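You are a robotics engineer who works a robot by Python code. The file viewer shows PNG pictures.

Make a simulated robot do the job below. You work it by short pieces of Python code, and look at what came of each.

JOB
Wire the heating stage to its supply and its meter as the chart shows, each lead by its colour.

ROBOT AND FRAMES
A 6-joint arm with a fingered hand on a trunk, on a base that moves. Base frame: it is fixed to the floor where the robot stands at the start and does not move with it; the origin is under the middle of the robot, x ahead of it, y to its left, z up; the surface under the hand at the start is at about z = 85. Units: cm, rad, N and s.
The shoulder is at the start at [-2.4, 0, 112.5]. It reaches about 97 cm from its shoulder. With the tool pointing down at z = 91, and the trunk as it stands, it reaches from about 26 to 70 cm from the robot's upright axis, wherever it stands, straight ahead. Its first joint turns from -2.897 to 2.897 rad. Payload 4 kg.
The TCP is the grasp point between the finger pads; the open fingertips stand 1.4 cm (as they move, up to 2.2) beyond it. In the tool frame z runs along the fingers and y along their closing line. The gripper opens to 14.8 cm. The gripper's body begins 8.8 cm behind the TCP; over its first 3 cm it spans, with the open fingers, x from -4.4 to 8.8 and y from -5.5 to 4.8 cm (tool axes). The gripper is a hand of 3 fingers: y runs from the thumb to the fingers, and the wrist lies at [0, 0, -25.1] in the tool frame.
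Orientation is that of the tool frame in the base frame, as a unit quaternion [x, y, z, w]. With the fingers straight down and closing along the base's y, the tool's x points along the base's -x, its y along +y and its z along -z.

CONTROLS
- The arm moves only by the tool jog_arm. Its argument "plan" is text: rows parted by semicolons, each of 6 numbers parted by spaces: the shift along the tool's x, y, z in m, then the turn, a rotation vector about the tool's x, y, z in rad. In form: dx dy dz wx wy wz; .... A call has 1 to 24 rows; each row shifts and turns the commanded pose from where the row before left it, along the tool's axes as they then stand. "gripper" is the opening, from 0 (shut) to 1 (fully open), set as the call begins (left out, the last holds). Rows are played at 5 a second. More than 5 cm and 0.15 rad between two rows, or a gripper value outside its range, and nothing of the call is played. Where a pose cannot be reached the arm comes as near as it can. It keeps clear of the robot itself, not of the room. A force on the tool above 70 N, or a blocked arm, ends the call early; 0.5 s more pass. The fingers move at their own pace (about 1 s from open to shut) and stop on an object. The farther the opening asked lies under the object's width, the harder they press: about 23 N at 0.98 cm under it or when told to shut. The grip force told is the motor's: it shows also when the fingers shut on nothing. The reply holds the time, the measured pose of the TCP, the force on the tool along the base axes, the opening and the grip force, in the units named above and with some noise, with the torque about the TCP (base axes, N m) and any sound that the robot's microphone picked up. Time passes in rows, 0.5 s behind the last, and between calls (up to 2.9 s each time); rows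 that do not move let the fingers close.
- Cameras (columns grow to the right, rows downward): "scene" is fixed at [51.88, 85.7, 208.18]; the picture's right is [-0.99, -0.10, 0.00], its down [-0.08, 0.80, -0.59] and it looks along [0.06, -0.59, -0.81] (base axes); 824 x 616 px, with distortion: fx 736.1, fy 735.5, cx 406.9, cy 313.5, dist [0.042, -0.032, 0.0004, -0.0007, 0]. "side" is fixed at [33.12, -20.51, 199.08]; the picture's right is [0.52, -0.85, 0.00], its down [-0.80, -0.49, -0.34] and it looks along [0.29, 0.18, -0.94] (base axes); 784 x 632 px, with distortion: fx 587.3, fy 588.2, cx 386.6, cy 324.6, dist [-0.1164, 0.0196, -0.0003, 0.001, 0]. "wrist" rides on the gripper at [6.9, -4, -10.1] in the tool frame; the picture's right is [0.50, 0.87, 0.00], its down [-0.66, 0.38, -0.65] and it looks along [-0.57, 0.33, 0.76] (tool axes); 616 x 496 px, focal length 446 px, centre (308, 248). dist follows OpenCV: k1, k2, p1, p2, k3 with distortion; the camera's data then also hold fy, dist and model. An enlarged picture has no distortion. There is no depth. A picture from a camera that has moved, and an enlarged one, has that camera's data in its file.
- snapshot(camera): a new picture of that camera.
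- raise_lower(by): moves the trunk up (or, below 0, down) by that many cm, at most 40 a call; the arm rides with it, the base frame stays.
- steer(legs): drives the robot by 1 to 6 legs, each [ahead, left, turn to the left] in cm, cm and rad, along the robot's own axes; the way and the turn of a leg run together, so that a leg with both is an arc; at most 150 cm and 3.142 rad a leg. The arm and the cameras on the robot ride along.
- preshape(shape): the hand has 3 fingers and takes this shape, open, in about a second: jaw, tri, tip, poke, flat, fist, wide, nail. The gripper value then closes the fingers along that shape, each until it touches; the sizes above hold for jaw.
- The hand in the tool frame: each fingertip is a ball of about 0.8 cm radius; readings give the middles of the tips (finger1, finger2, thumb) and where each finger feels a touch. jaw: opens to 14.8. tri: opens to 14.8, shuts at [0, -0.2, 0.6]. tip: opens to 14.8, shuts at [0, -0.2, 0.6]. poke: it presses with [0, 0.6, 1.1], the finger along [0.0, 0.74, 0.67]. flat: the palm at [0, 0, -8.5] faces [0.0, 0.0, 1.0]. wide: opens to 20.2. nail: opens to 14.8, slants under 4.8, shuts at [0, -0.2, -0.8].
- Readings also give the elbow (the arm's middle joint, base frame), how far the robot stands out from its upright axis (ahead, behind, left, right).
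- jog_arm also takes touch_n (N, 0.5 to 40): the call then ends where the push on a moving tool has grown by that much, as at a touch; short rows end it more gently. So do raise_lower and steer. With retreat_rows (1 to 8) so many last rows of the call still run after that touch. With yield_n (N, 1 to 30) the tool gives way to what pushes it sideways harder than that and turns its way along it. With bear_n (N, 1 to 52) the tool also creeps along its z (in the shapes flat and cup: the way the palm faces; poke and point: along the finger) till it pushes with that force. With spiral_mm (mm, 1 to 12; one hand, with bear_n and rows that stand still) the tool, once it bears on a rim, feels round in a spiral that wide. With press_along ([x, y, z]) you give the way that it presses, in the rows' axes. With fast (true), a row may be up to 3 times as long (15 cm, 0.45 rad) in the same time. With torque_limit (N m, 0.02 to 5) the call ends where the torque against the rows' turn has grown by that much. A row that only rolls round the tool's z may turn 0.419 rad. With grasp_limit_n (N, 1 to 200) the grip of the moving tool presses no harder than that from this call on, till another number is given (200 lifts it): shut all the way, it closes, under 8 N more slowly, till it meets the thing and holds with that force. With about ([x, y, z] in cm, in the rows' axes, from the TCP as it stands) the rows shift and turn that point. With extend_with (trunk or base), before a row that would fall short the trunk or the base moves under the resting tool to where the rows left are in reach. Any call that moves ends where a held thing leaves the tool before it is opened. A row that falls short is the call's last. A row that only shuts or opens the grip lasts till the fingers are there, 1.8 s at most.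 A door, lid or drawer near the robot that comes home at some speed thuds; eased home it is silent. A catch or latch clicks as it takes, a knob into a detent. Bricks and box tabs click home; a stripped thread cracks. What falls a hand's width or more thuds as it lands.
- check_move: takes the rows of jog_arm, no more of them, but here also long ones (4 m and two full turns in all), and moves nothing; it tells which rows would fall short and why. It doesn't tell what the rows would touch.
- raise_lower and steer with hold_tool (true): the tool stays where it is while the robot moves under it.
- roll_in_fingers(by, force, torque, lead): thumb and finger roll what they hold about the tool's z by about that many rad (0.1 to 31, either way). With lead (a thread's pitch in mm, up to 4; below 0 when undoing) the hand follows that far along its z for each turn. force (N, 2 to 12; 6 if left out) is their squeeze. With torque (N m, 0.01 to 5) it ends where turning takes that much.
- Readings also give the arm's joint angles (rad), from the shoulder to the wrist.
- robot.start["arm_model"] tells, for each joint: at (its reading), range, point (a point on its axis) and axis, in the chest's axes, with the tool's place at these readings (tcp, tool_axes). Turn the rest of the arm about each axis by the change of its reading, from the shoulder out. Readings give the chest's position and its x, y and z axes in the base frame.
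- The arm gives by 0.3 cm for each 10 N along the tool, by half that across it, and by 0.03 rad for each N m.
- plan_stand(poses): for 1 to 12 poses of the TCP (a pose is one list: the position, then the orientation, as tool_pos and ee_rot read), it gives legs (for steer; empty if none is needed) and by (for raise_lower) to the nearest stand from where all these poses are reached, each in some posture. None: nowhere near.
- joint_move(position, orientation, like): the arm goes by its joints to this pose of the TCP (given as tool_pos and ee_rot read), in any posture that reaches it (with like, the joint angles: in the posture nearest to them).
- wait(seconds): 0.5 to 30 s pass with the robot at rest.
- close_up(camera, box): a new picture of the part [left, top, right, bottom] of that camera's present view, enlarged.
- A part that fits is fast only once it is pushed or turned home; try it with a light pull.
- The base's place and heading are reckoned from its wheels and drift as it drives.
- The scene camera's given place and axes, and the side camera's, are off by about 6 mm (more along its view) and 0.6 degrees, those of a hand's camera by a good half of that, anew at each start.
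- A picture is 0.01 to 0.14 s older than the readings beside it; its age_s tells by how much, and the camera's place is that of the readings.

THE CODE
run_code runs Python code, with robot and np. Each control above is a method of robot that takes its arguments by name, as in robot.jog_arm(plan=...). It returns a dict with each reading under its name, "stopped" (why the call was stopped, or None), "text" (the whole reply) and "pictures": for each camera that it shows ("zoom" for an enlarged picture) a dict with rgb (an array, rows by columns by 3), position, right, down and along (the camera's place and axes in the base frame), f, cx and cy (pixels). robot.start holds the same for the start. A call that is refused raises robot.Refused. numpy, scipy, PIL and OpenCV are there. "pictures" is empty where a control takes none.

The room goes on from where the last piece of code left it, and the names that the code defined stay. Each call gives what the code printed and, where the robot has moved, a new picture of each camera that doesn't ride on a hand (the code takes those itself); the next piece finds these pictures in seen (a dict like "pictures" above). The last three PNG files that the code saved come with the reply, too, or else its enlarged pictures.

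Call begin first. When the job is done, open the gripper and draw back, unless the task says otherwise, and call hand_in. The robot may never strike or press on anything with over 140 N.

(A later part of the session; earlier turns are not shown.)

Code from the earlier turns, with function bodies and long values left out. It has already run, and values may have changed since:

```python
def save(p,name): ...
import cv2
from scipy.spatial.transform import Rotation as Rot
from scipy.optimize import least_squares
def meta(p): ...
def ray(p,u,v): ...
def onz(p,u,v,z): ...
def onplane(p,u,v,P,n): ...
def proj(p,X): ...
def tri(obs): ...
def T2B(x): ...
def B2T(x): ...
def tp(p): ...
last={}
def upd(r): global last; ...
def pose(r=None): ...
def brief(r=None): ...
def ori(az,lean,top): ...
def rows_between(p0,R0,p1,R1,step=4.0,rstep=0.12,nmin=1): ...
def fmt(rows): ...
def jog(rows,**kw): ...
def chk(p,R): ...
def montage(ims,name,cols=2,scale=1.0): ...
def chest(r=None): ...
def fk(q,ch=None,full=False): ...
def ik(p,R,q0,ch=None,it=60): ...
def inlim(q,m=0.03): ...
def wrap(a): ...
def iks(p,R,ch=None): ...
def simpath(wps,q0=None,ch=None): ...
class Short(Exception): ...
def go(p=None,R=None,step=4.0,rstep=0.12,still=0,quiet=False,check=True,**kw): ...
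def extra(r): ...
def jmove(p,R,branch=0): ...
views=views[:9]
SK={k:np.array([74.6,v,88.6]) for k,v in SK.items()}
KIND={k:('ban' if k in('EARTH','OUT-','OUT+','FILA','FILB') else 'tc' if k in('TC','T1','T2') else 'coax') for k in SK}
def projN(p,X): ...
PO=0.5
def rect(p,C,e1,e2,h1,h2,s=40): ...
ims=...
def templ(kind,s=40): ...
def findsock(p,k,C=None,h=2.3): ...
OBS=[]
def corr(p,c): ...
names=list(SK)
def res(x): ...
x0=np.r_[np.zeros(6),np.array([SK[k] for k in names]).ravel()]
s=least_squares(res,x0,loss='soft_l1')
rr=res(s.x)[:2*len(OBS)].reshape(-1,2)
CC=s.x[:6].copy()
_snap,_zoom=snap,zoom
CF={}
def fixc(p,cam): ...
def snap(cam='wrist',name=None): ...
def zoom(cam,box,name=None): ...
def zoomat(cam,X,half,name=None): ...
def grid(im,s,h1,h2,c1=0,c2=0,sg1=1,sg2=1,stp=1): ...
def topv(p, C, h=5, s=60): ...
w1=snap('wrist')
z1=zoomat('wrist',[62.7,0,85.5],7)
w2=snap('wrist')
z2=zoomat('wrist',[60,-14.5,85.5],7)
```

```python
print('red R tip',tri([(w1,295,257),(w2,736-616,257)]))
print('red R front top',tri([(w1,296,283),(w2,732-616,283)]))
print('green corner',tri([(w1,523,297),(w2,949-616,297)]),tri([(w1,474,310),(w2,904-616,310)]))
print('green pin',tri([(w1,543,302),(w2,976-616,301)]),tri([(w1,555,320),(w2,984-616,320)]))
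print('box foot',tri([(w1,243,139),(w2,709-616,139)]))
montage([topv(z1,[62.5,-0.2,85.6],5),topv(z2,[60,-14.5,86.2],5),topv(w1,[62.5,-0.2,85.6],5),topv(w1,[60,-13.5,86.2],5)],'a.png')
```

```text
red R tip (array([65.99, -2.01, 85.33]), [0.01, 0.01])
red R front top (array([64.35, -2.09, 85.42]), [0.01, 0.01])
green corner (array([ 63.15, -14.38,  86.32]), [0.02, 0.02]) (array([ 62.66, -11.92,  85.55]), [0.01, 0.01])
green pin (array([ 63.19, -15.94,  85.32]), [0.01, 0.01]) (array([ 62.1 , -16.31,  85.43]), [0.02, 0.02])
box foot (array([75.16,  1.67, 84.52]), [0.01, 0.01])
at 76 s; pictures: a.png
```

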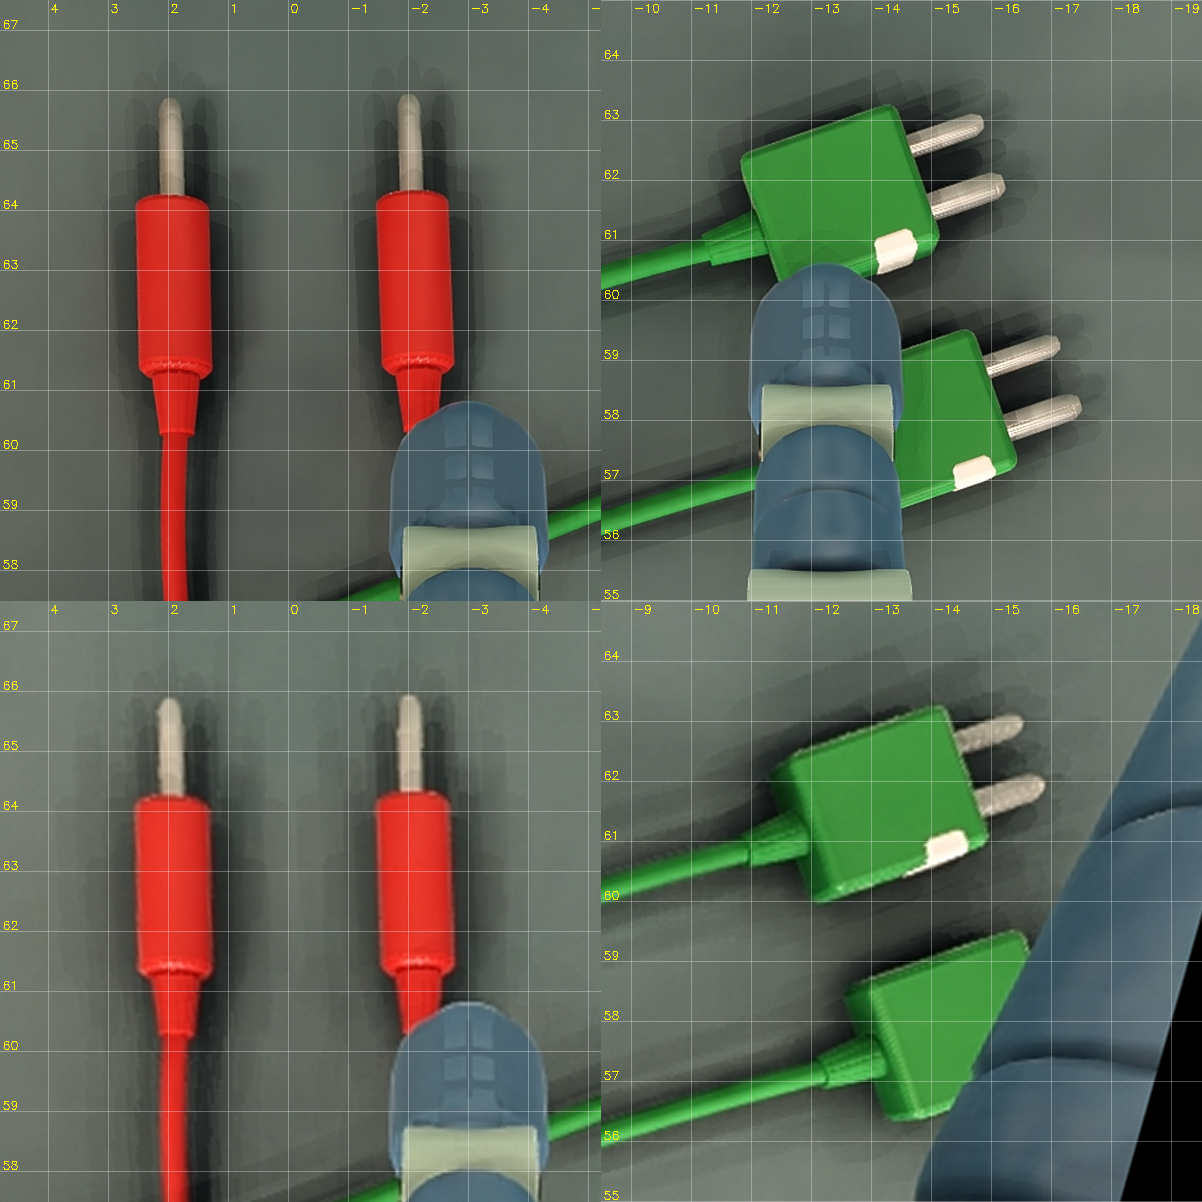

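```python
go([54,-4,98],ori(0,60,-30),still=2); a=snap('wrist'); b=zoomat('wrist',[54,1,85.3],6)
go([47,-14,98],ori(0,60,-30),still=2); c=snap('wrist'); zb=zoomat('wrist',[42,-12.5,85.7],6)
go([49,20,100],ori(0,60,-30),still=2); d=zoomat('wrist',[47,25,85.3],7)
montage([a,b,c,d],'a.png')
save(zb,'b.png')
```

```text
go err 0.26 cm 0.004 rad p [53.85 -3.87 97.83] q [ 0.54  0.49  0.    2.17 -0.73 -0.79  2.43] F [-0.42  0.58 -0.1 ] []
go err 0.37 cm 0.006 rad p [ 47.31 -13.88  98.16] q [ 0.83  0.52  0.    2.13 -1.08 -0.89  2.57] F [-0.26 -0.    0.06] []
go err 0.19 cm 0.006 rad p [48.82 20.04 99.97] q [-0.1   0.27  0.    2.51  0.13 -0.82  2.05] F [-0.2   0.13 -0.02] []
at 81 s; pictures: scene, side, a.png, b.png
```

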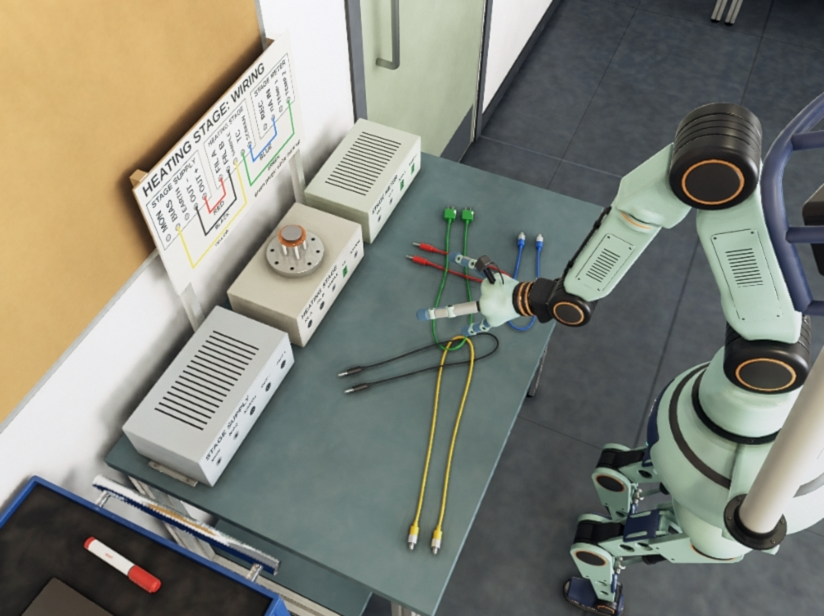

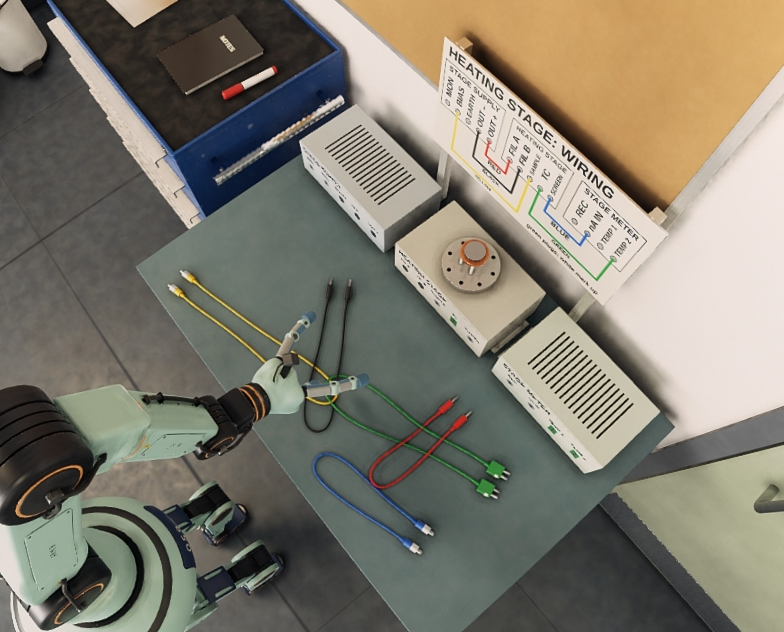

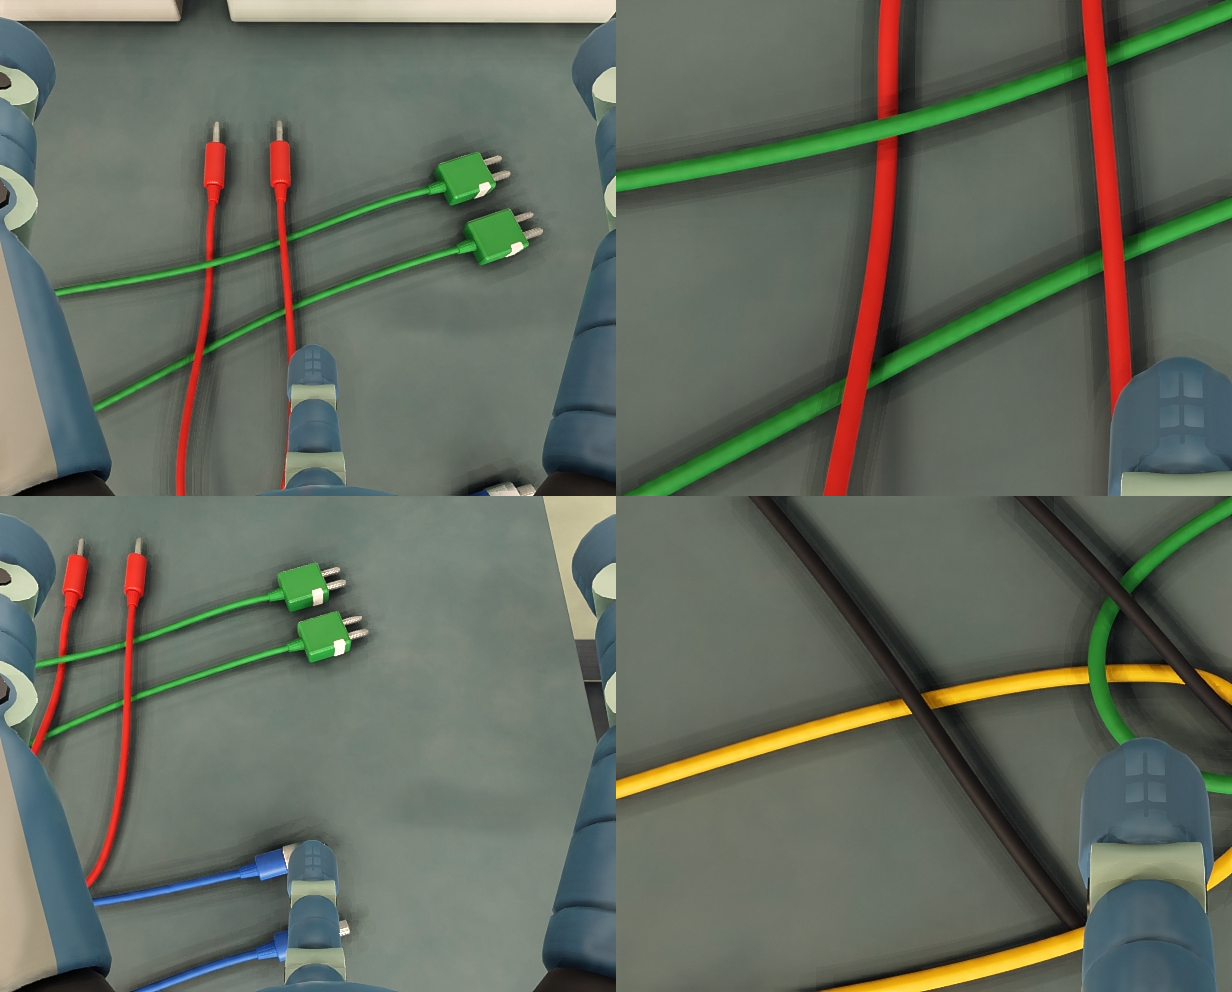

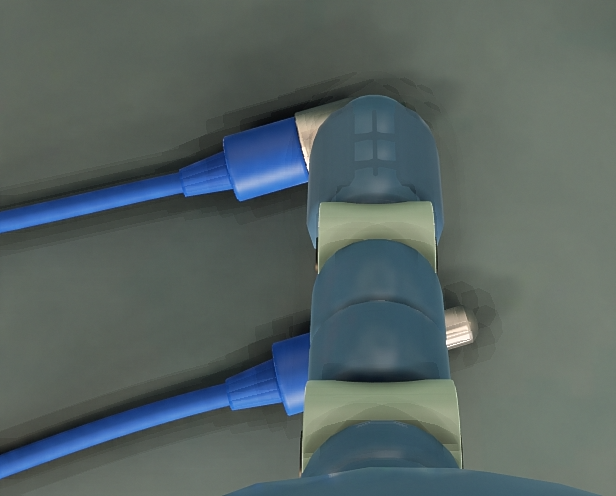

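```python
go([62,34,100],ori(20,65,-20),still=2); z1=zoomat('wrist',[62.5,35,85.5],7)
go([60,31,96],ori(45,55,10),still=2); z2=zoomat('wrist',[62.5,35,85.5],7); w=snap('wrist')
montage([topv(z1,[62.5,35,85.5],5),topv(z2,[62.5,35,85.5],5),w],'a.png')
```

```text
go err 0.17 cm 0.013 rad p [61.95 33.84 99.96] q [-0.21  0.52  0.    2.04 -0.18 -0.68  1.97] F [ 0.54  0.03 -0.01] []
go err 0.22 cm 0.011 rad p [60.17 30.96 95.87] q [ 0.01  0.59  0.    1.91 -1.2  -0.68  1.99] F [0.1  0.17 0.26] []
at 85 s; pictures: scene, side, a.png
```

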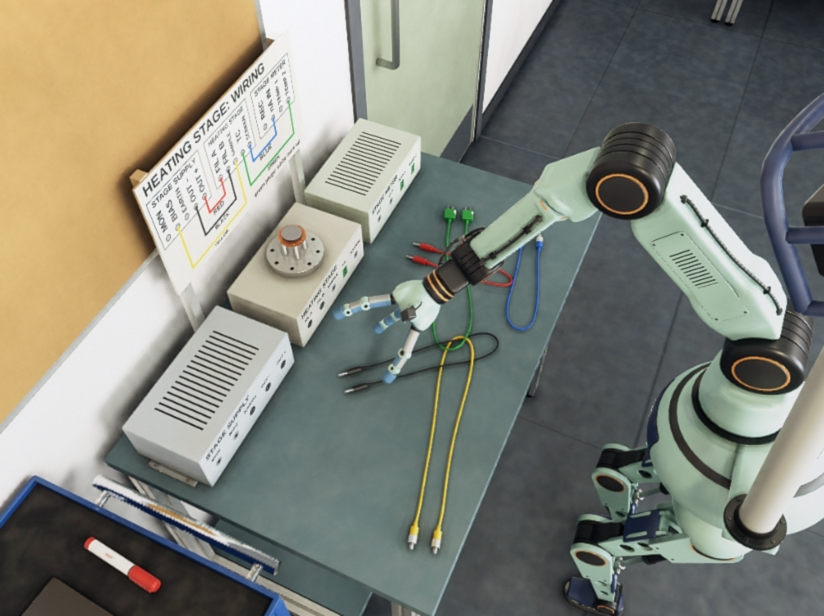

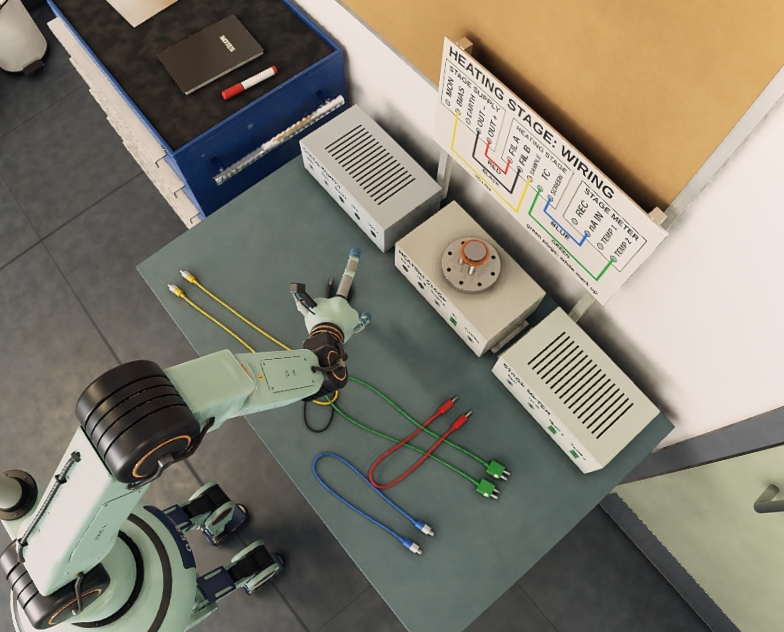

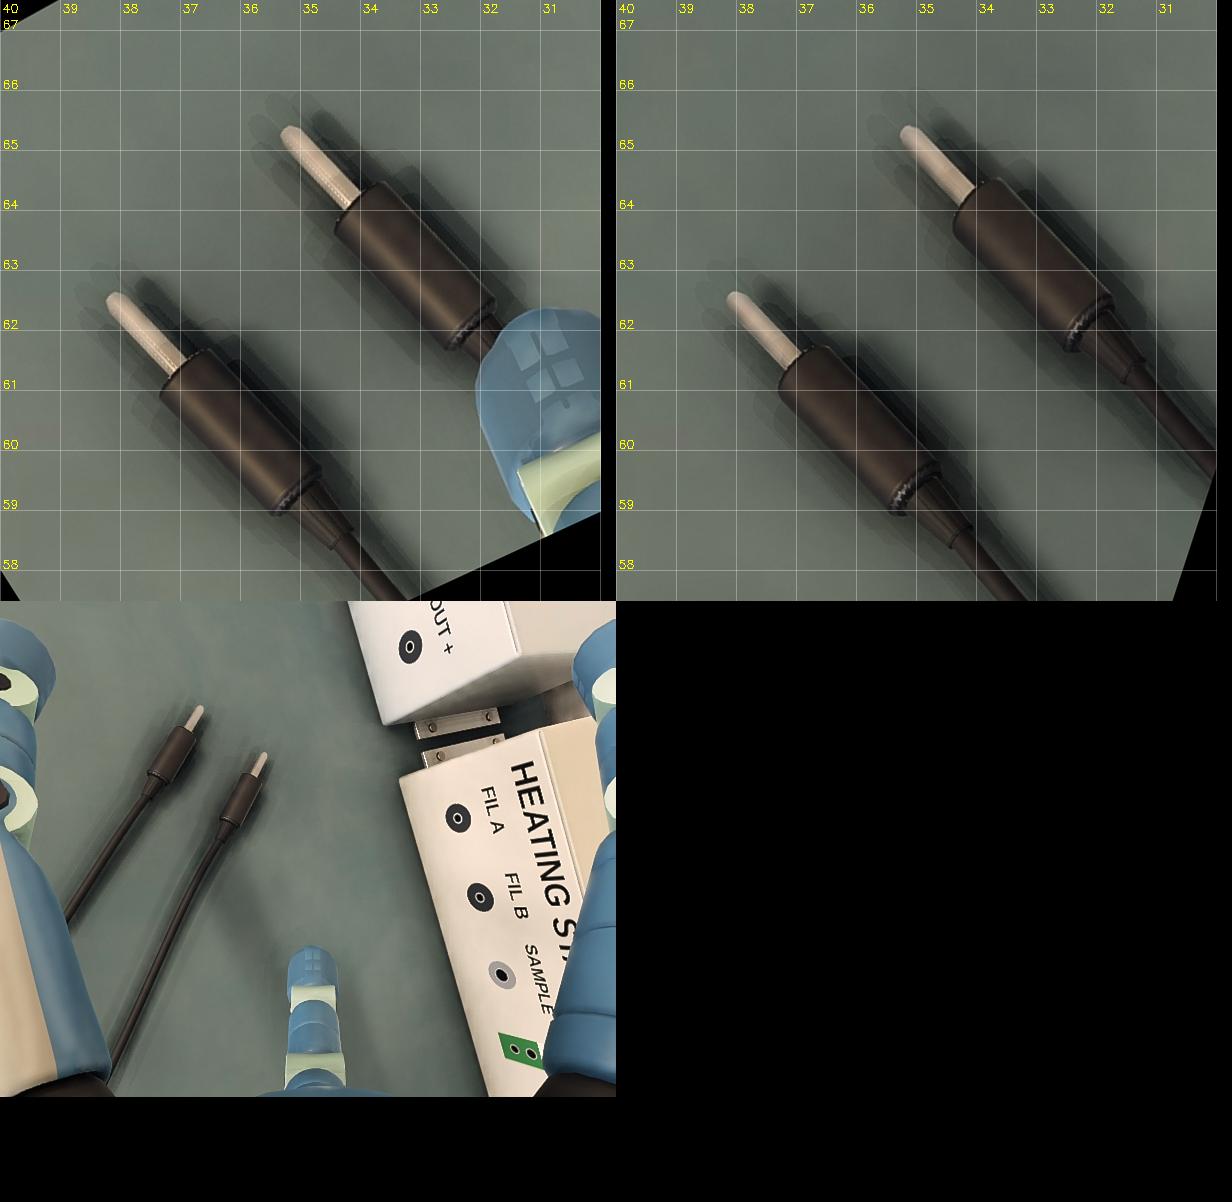

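```python
def dirv(az): return np.array([np.cos(np.radians(az)),np.sin(np.radians(az)),0])
E30=np.array([np.cos(np.radians(30)),np.sin(np.radians(30)),0])
def tcp_for(pinch,R,r=1.6,zt=0.6): return np.array(pinch,float)-zt*R[:,2]+0.5*r*(R@E30)
def tips(r=None):
    r=r or last; p,R=pose(r); return p+np.array(r['fingertips'])@R.T
def grip(g,n=2,**kw):
    r=jog([np.zeros(6)]*n,gripper=float(g),**kw); print('grip',r['opening'],r['finger_force'],r['fingertips'],'F',B2T(r.get('mean force',r['force'])),extra(r)); return r
upd(robot.preshape(shape='tip')); grip(2.3/14.8,5)
az=43.5; R=ori(az,52,30); pin=np.array([61.3,36.9,85.8])-2.0*dirv(az)
go(tcp_for(pin+[0,0,3],R),R,still=2)
go(tcp_for(pin+[0,0,1.0],R),R,still=2); print(tips())
w=snap('wrist'); a=zoomat('scene',pin,8); b=zoomat('side',pin,8)
montage([w,a,b],'a.png')
```

```text
grip 2.32 0.2 [[1.74, 0.93, 0.62], [-1.73, 1.04, 0.65], [-0.03, -1.91, 0.58]] F [-0.    0.03  0.06] []
go err 0.23 cm 0.006 rad p [59.77 35.59 90.  ] q [-0.1   0.7   0.    1.88 -1.01 -0.6   1.51] F [ 0.1  -0.04 -0.33] []
go err 0.26 cm 0.007 rad p [59.83 35.71 87.61] q [-0.1   0.75  0.    1.86 -0.97 -0.61  1.47] F [ 0.29 -0.2  -0.08] []
[[61.03 36.93 88.77]
 [60.98 34.37 86.43]
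 [58.59 36.8  86.49]]
at 91 s; pictures: scene, side, a.png
```

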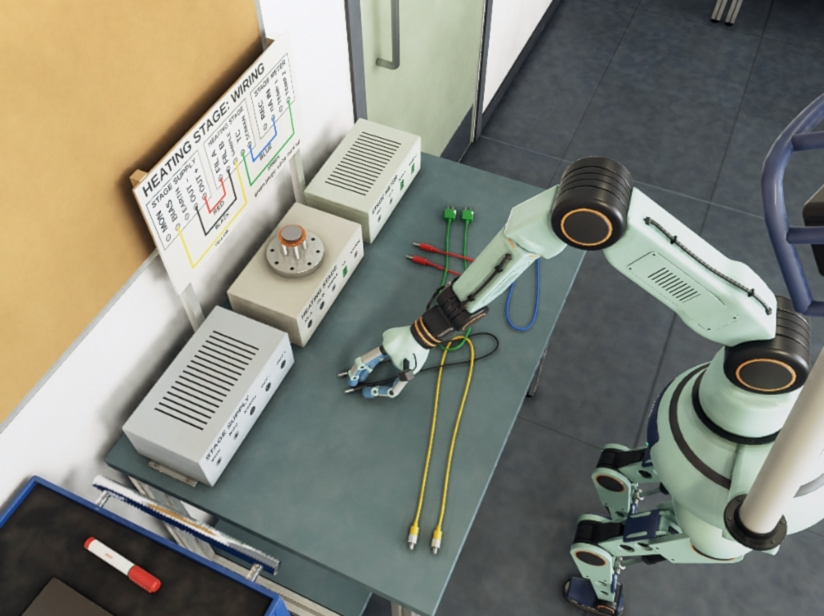

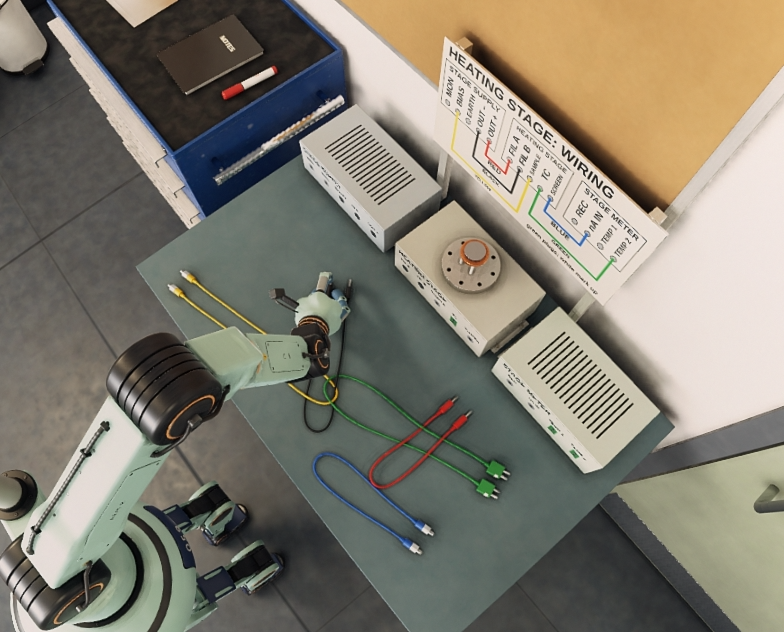

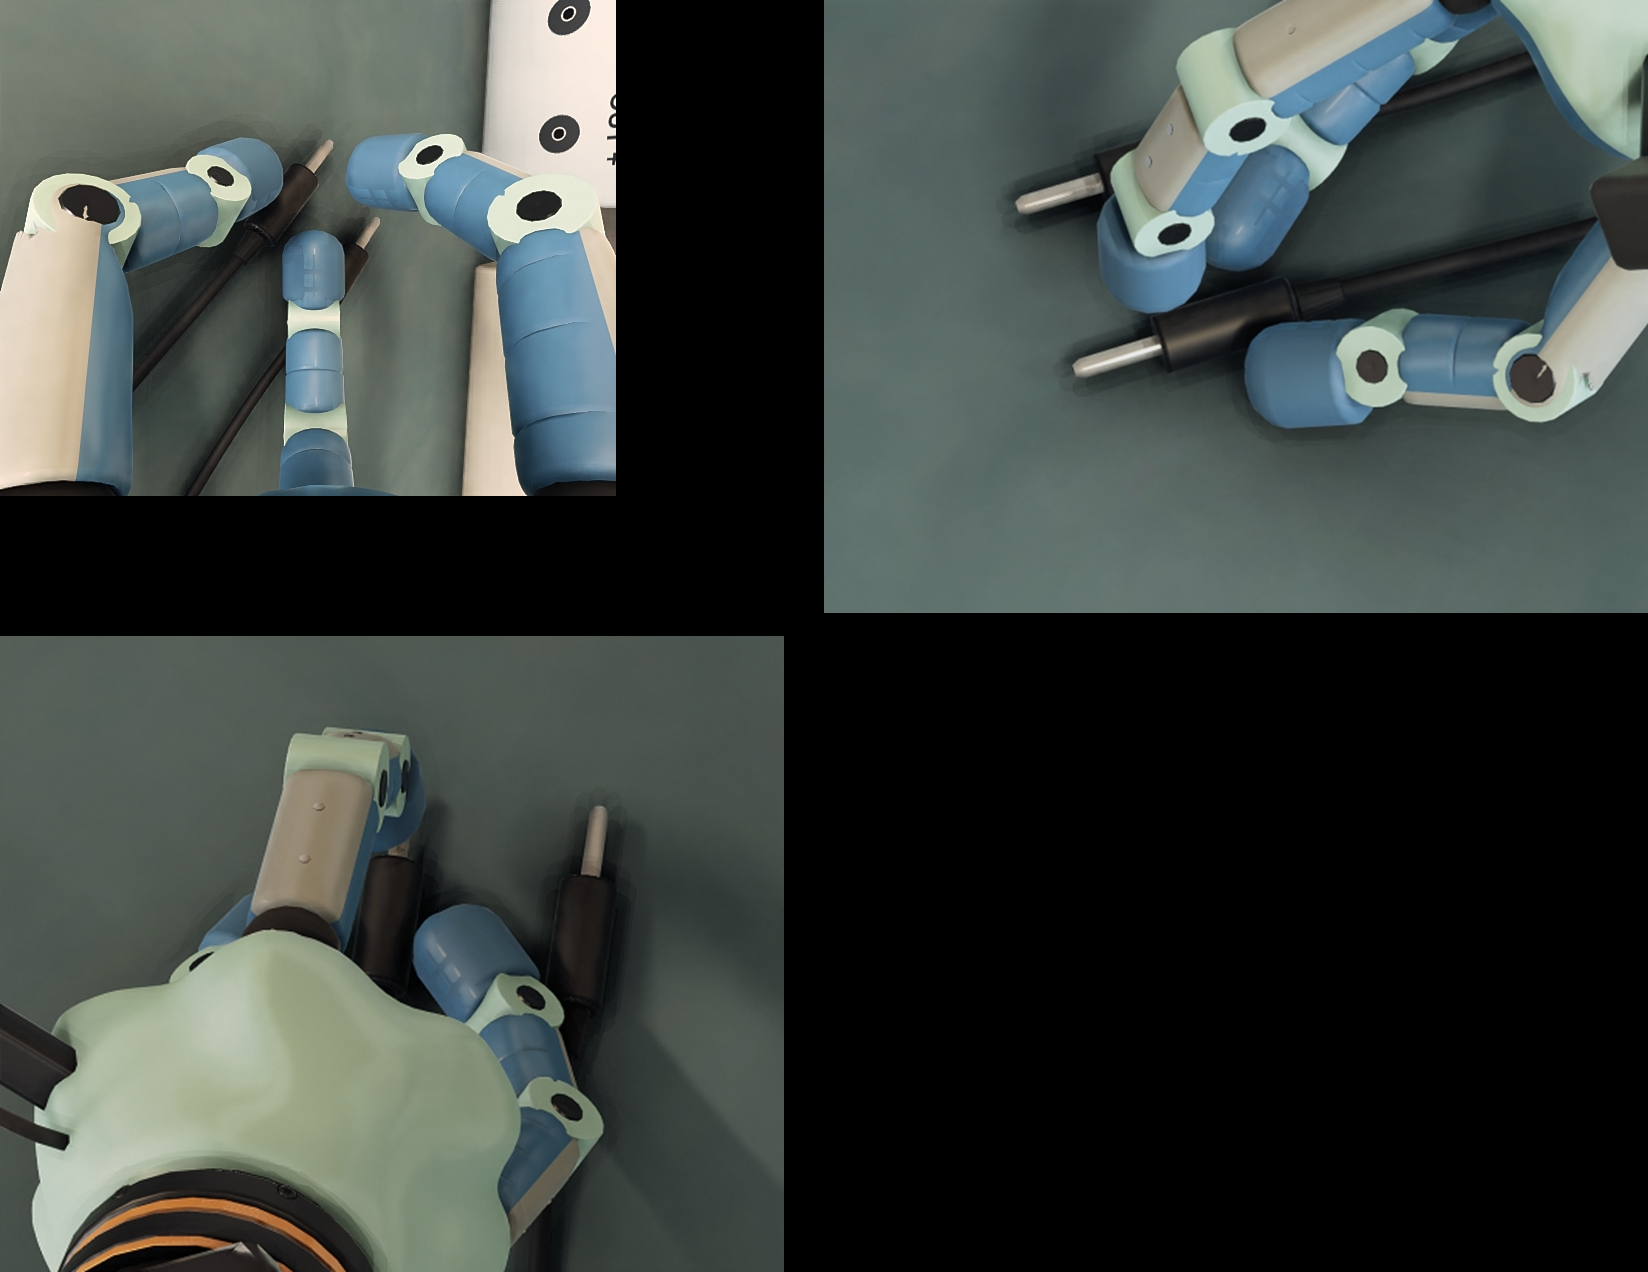

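```python
def rel(d,step=0.25,**kw):
    p,R=pose(); return go(p+np.array(d,float),R,step=step,check=False,**kw)
r=rel([0,0,-1.3],step=0.13,touch_n=2.5); print(r['text']); print(tips())
r=upd(robot.wait(seconds=0.5)); brief()
w=snap('wrist'); a=zoomat('scene',pin,8)
montage([w,a],'a.png')
```

```text
STOP stopped in row 7: the force on the tool changed by as much as was asked; the commanded pose now lies on the row's line, as far along as the tool got
go err 0.72 cm 0.004 rad p [59.8  35.59 87.02] q [-0.1   0.76  0.    1.85 -0.96 -0.61  1.45] F [-1.2  -0.19  1.4 ] ['touch: [-, -, [-0.52, -1.99, 1.5]]', "stopped in row 7: the force on the tool changed by as much as was asked; the commanded pose now lies on the row's line, as far along as the tool got"]
t: 93.1
tool_pos: [68.0, 14.79, 87.02]
ee_rot: [0.799, 0.415, 0.434, 0.017]
force: [-1.2, 0.2, 1.4]
wrist_torque: [0.04, -0.01, 0.02]
opening: 2.26
finger_force: 0.1
shape: tip
fingertips: [[1.74, 0.93, 0.62], [-1.73, 1.04, 0.65], [-0.03, -1.91, 0.58]]
touch: [-, -, [-0.52, -1.99, 1.5]]
joint angles: [-0.103, 0.761, 0.0, 1.854, -0.958, -0.614, 1.454]
elbow: [33.62, 9.47, 133.05]
joints allow a turn about the tool's z of: [1.571, -4.363]
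trunk travel left (down, up): [-27.5, 4.2]
robot x, y, heading: [5.25, 15.77, -0.32]
stands out: [62.5, 27.8, 35.9, 26.0]
chest position: [0.16, 17.76, 113.07]
chest axes: [[0.9407, -0.3125, -0.132], [0.3153, 0.949, 0.0001], [0.1253, -0.0417, 0.9912]]
stopped in row 7: the force on the tool changed by as much as was asked; the commanded pose now lies on the row's line, as far along as the tool got
[[61.   36.81 88.18]
 [60.94 34.25 85.84]
 [58.55 36.68 85.9 ]]
p [59.78 35.55 87.12] z [ 0.57  0.54 -0.62] y [ 0.82 -0.42  0.39] F [0.07 0.03 1.02] open 2.39 0.0 stop None
at 94 s; pictures: scene, side, a.png
```

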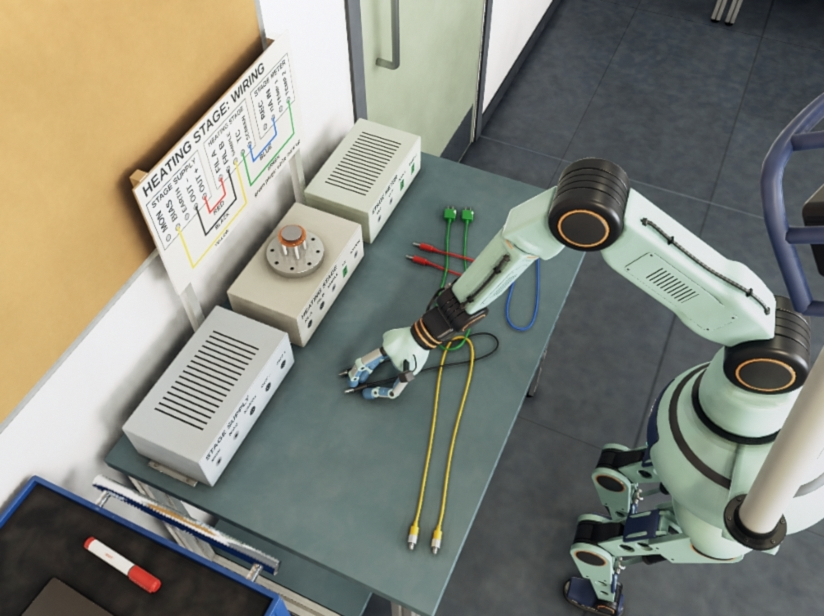

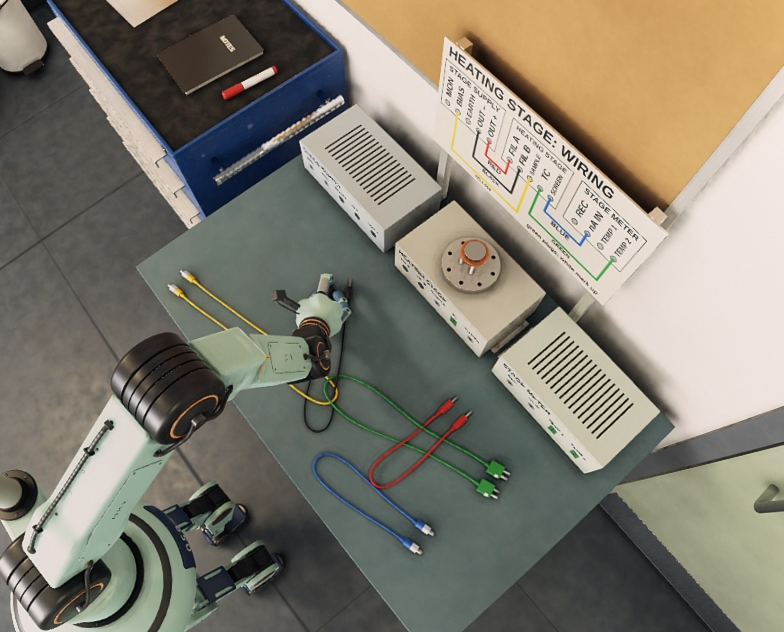

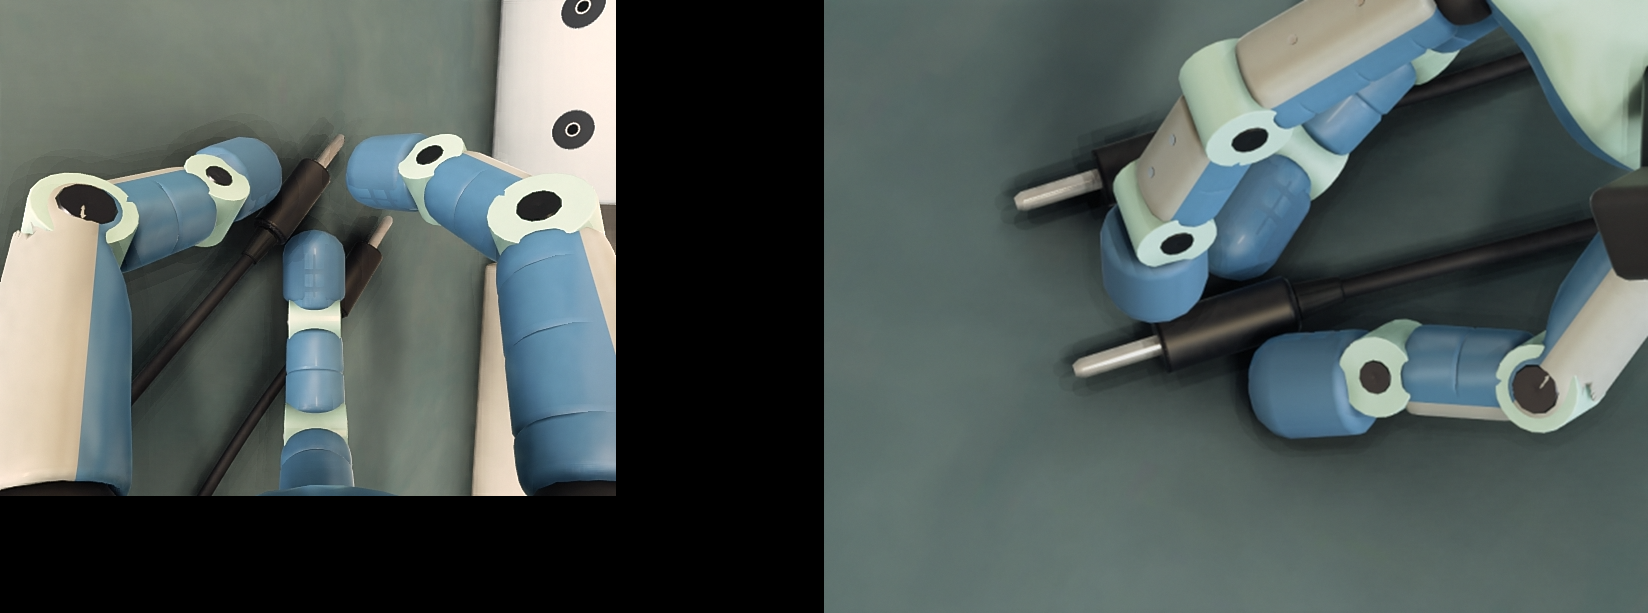

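```python
def down_tool(): return list(map(float,pose()[1].T@np.array([0,0,-1.])))
r=grip(0,6,grasp_limit_n=10,bear_n=3,press_along=down_tool()); brief(); print(tips())
w=snap('wrist'); a=zoomat('scene',pin,8)
montage([w,a],'a.png')
```

```text
grip 0.8 10.1 [[0.34, 0.14, 0.3], [-0.8, 0.65, 0.51], [0.07, -1.2, 0.49]] F [0.31 0.31 3.49] ['touch: [-, [-0.61, 0.29, 0.59], [-0.29, -0.71, 0.59]]']
p [59.81 35.53 86.92] z [ 0.57  0.54 -0.62] y [ 0.82 -0.42  0.39] F [0.31 0.31 3.49] open 0.8 10.1 stop None
[[60.11 35.88 87.02]
 [60.6  34.95 86.31]
 [59.1  36.35 86.2 ]]
at 97 s; pictures: scene, side, a.png
```

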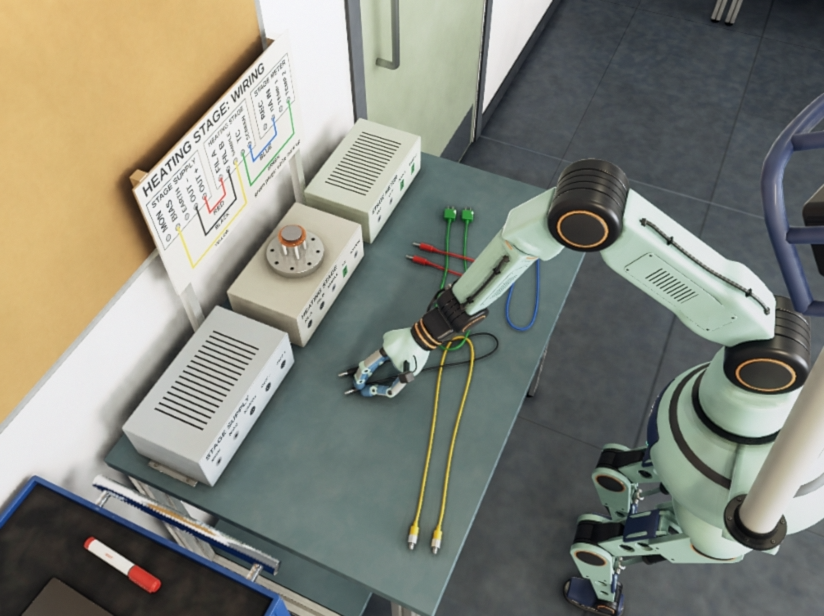

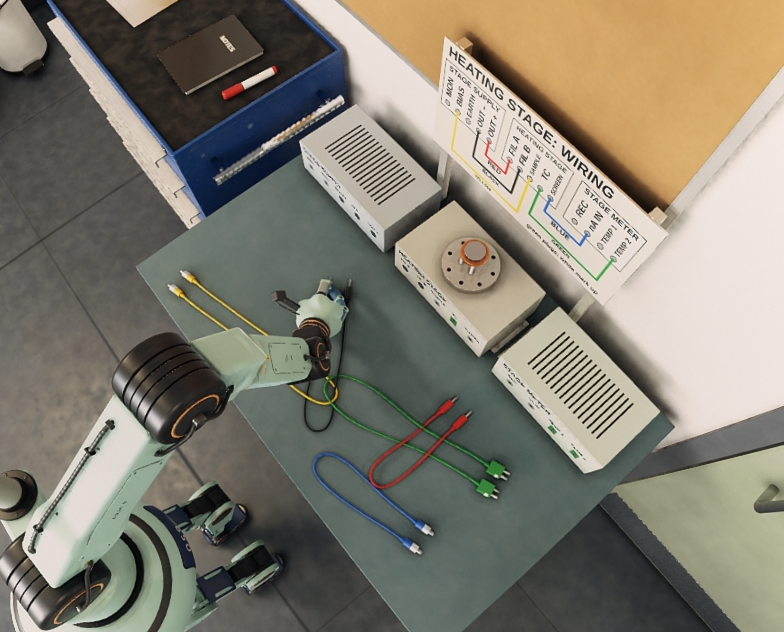

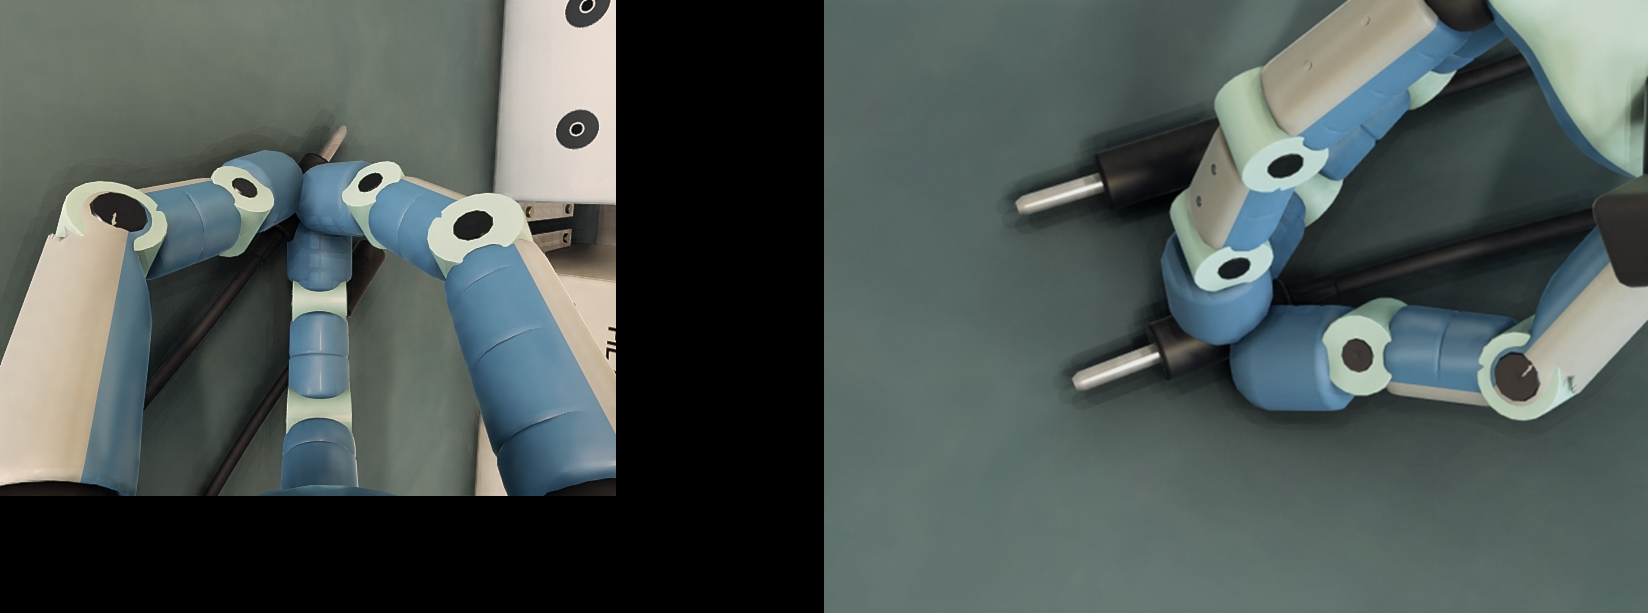

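```python
r=rel([0,0,2.5],step=0.4,still=2); print(last['opening'],last['finger_force'],last['fingertips'])
w=snap('wrist'); a=zoomat('scene',pose()[0],8)
montage([w,a],'a.png')
```

```text
STOP stopped in row 5: the held thing left the tool; the commanded pose is now the measured one
go err 1.63 cm 0.003 rad p [59.76 35.36 87.8 ] q [-0.1   0.74  0.    1.86 -0.97 -0.61  1.47] F [-0.54 -0.6  -1.1 ] ['stopped in row 5: the held thing left the tool; the commanded pose is now the measured one']
0.01 8.7 [[0.36, 0.25, 0.64], [-0.9, 0.57, 0.6], [-0.01, -0.87, 0.6]]
at 98 s; pictures: scene, side, a.png
```

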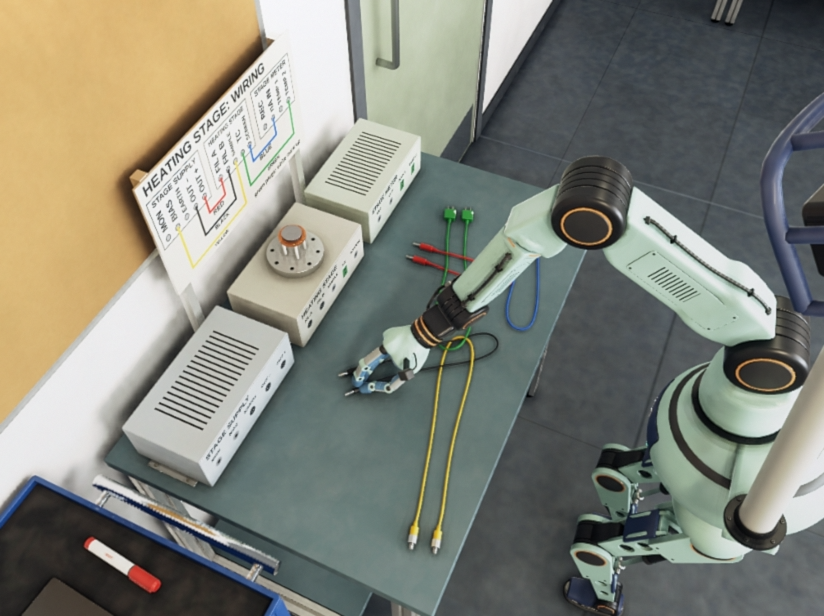

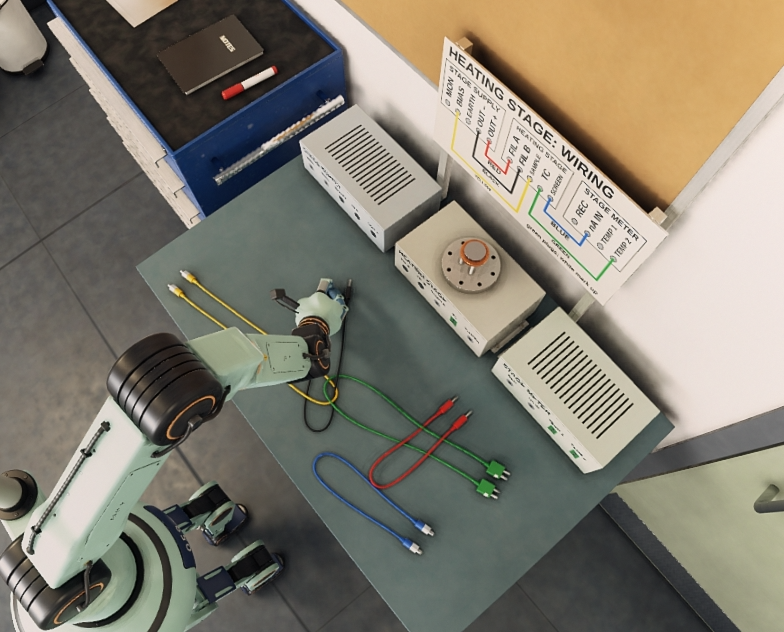

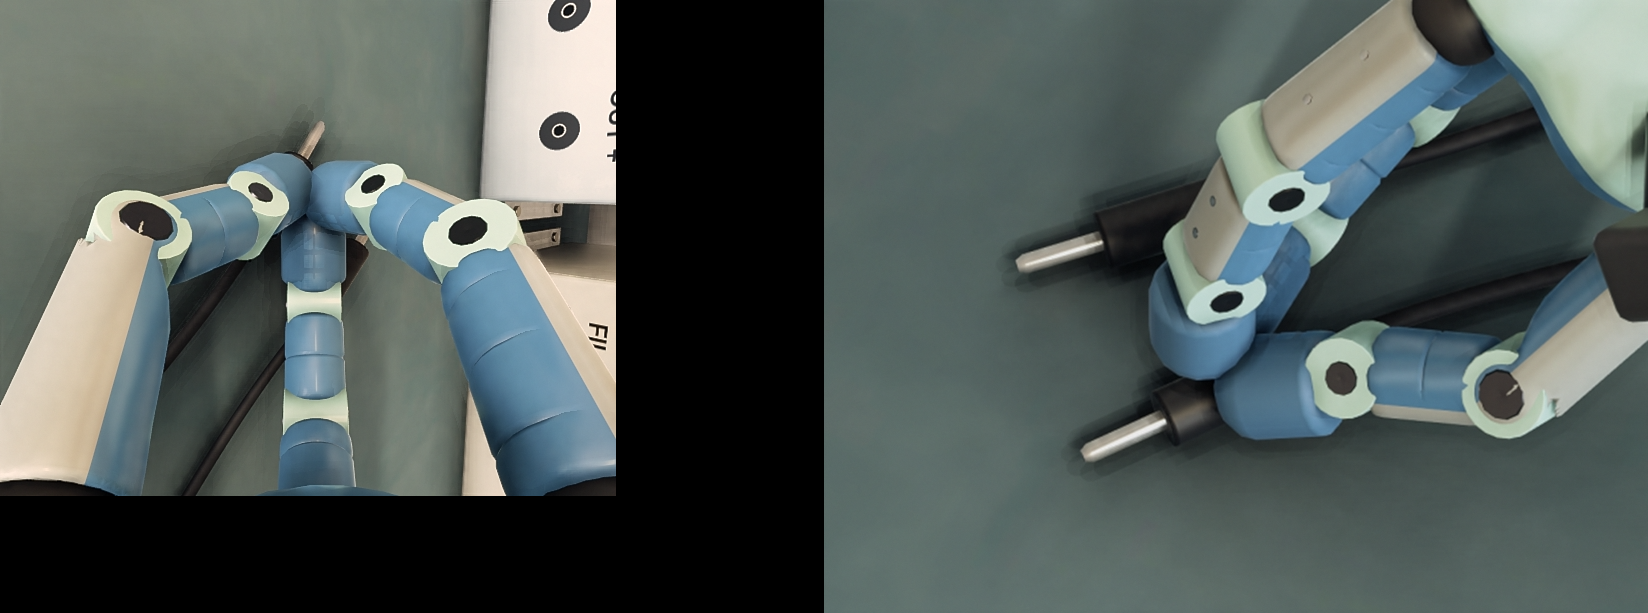

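```python
grip(4/14.8,3,grasp_limit_n=200)
rel([0,0,3],step=1,still=2)
z1=zoomat('wrist',[60.5,36.3,85.6],5)
save({'rgb':topv(z1,[60.5,36.3,85.6],4,90)},'a.png')
```

```text
grip 3.92 0.1 [[2.35, 1.37, 0.62], [-2.46, 1.41, 0.66], [0.01, -2.85, 0.6]] F [ 0.   -0.07  0.04] []
go err 0.31 cm 0.003 rad p [59.73 35.62 90.66] q [-0.1   0.68  0.    1.88 -1.03 -0.58  1.54] F [ 0.44  0.21 -0.13] []
at 100 s; pictures: scene, side, a.png
```

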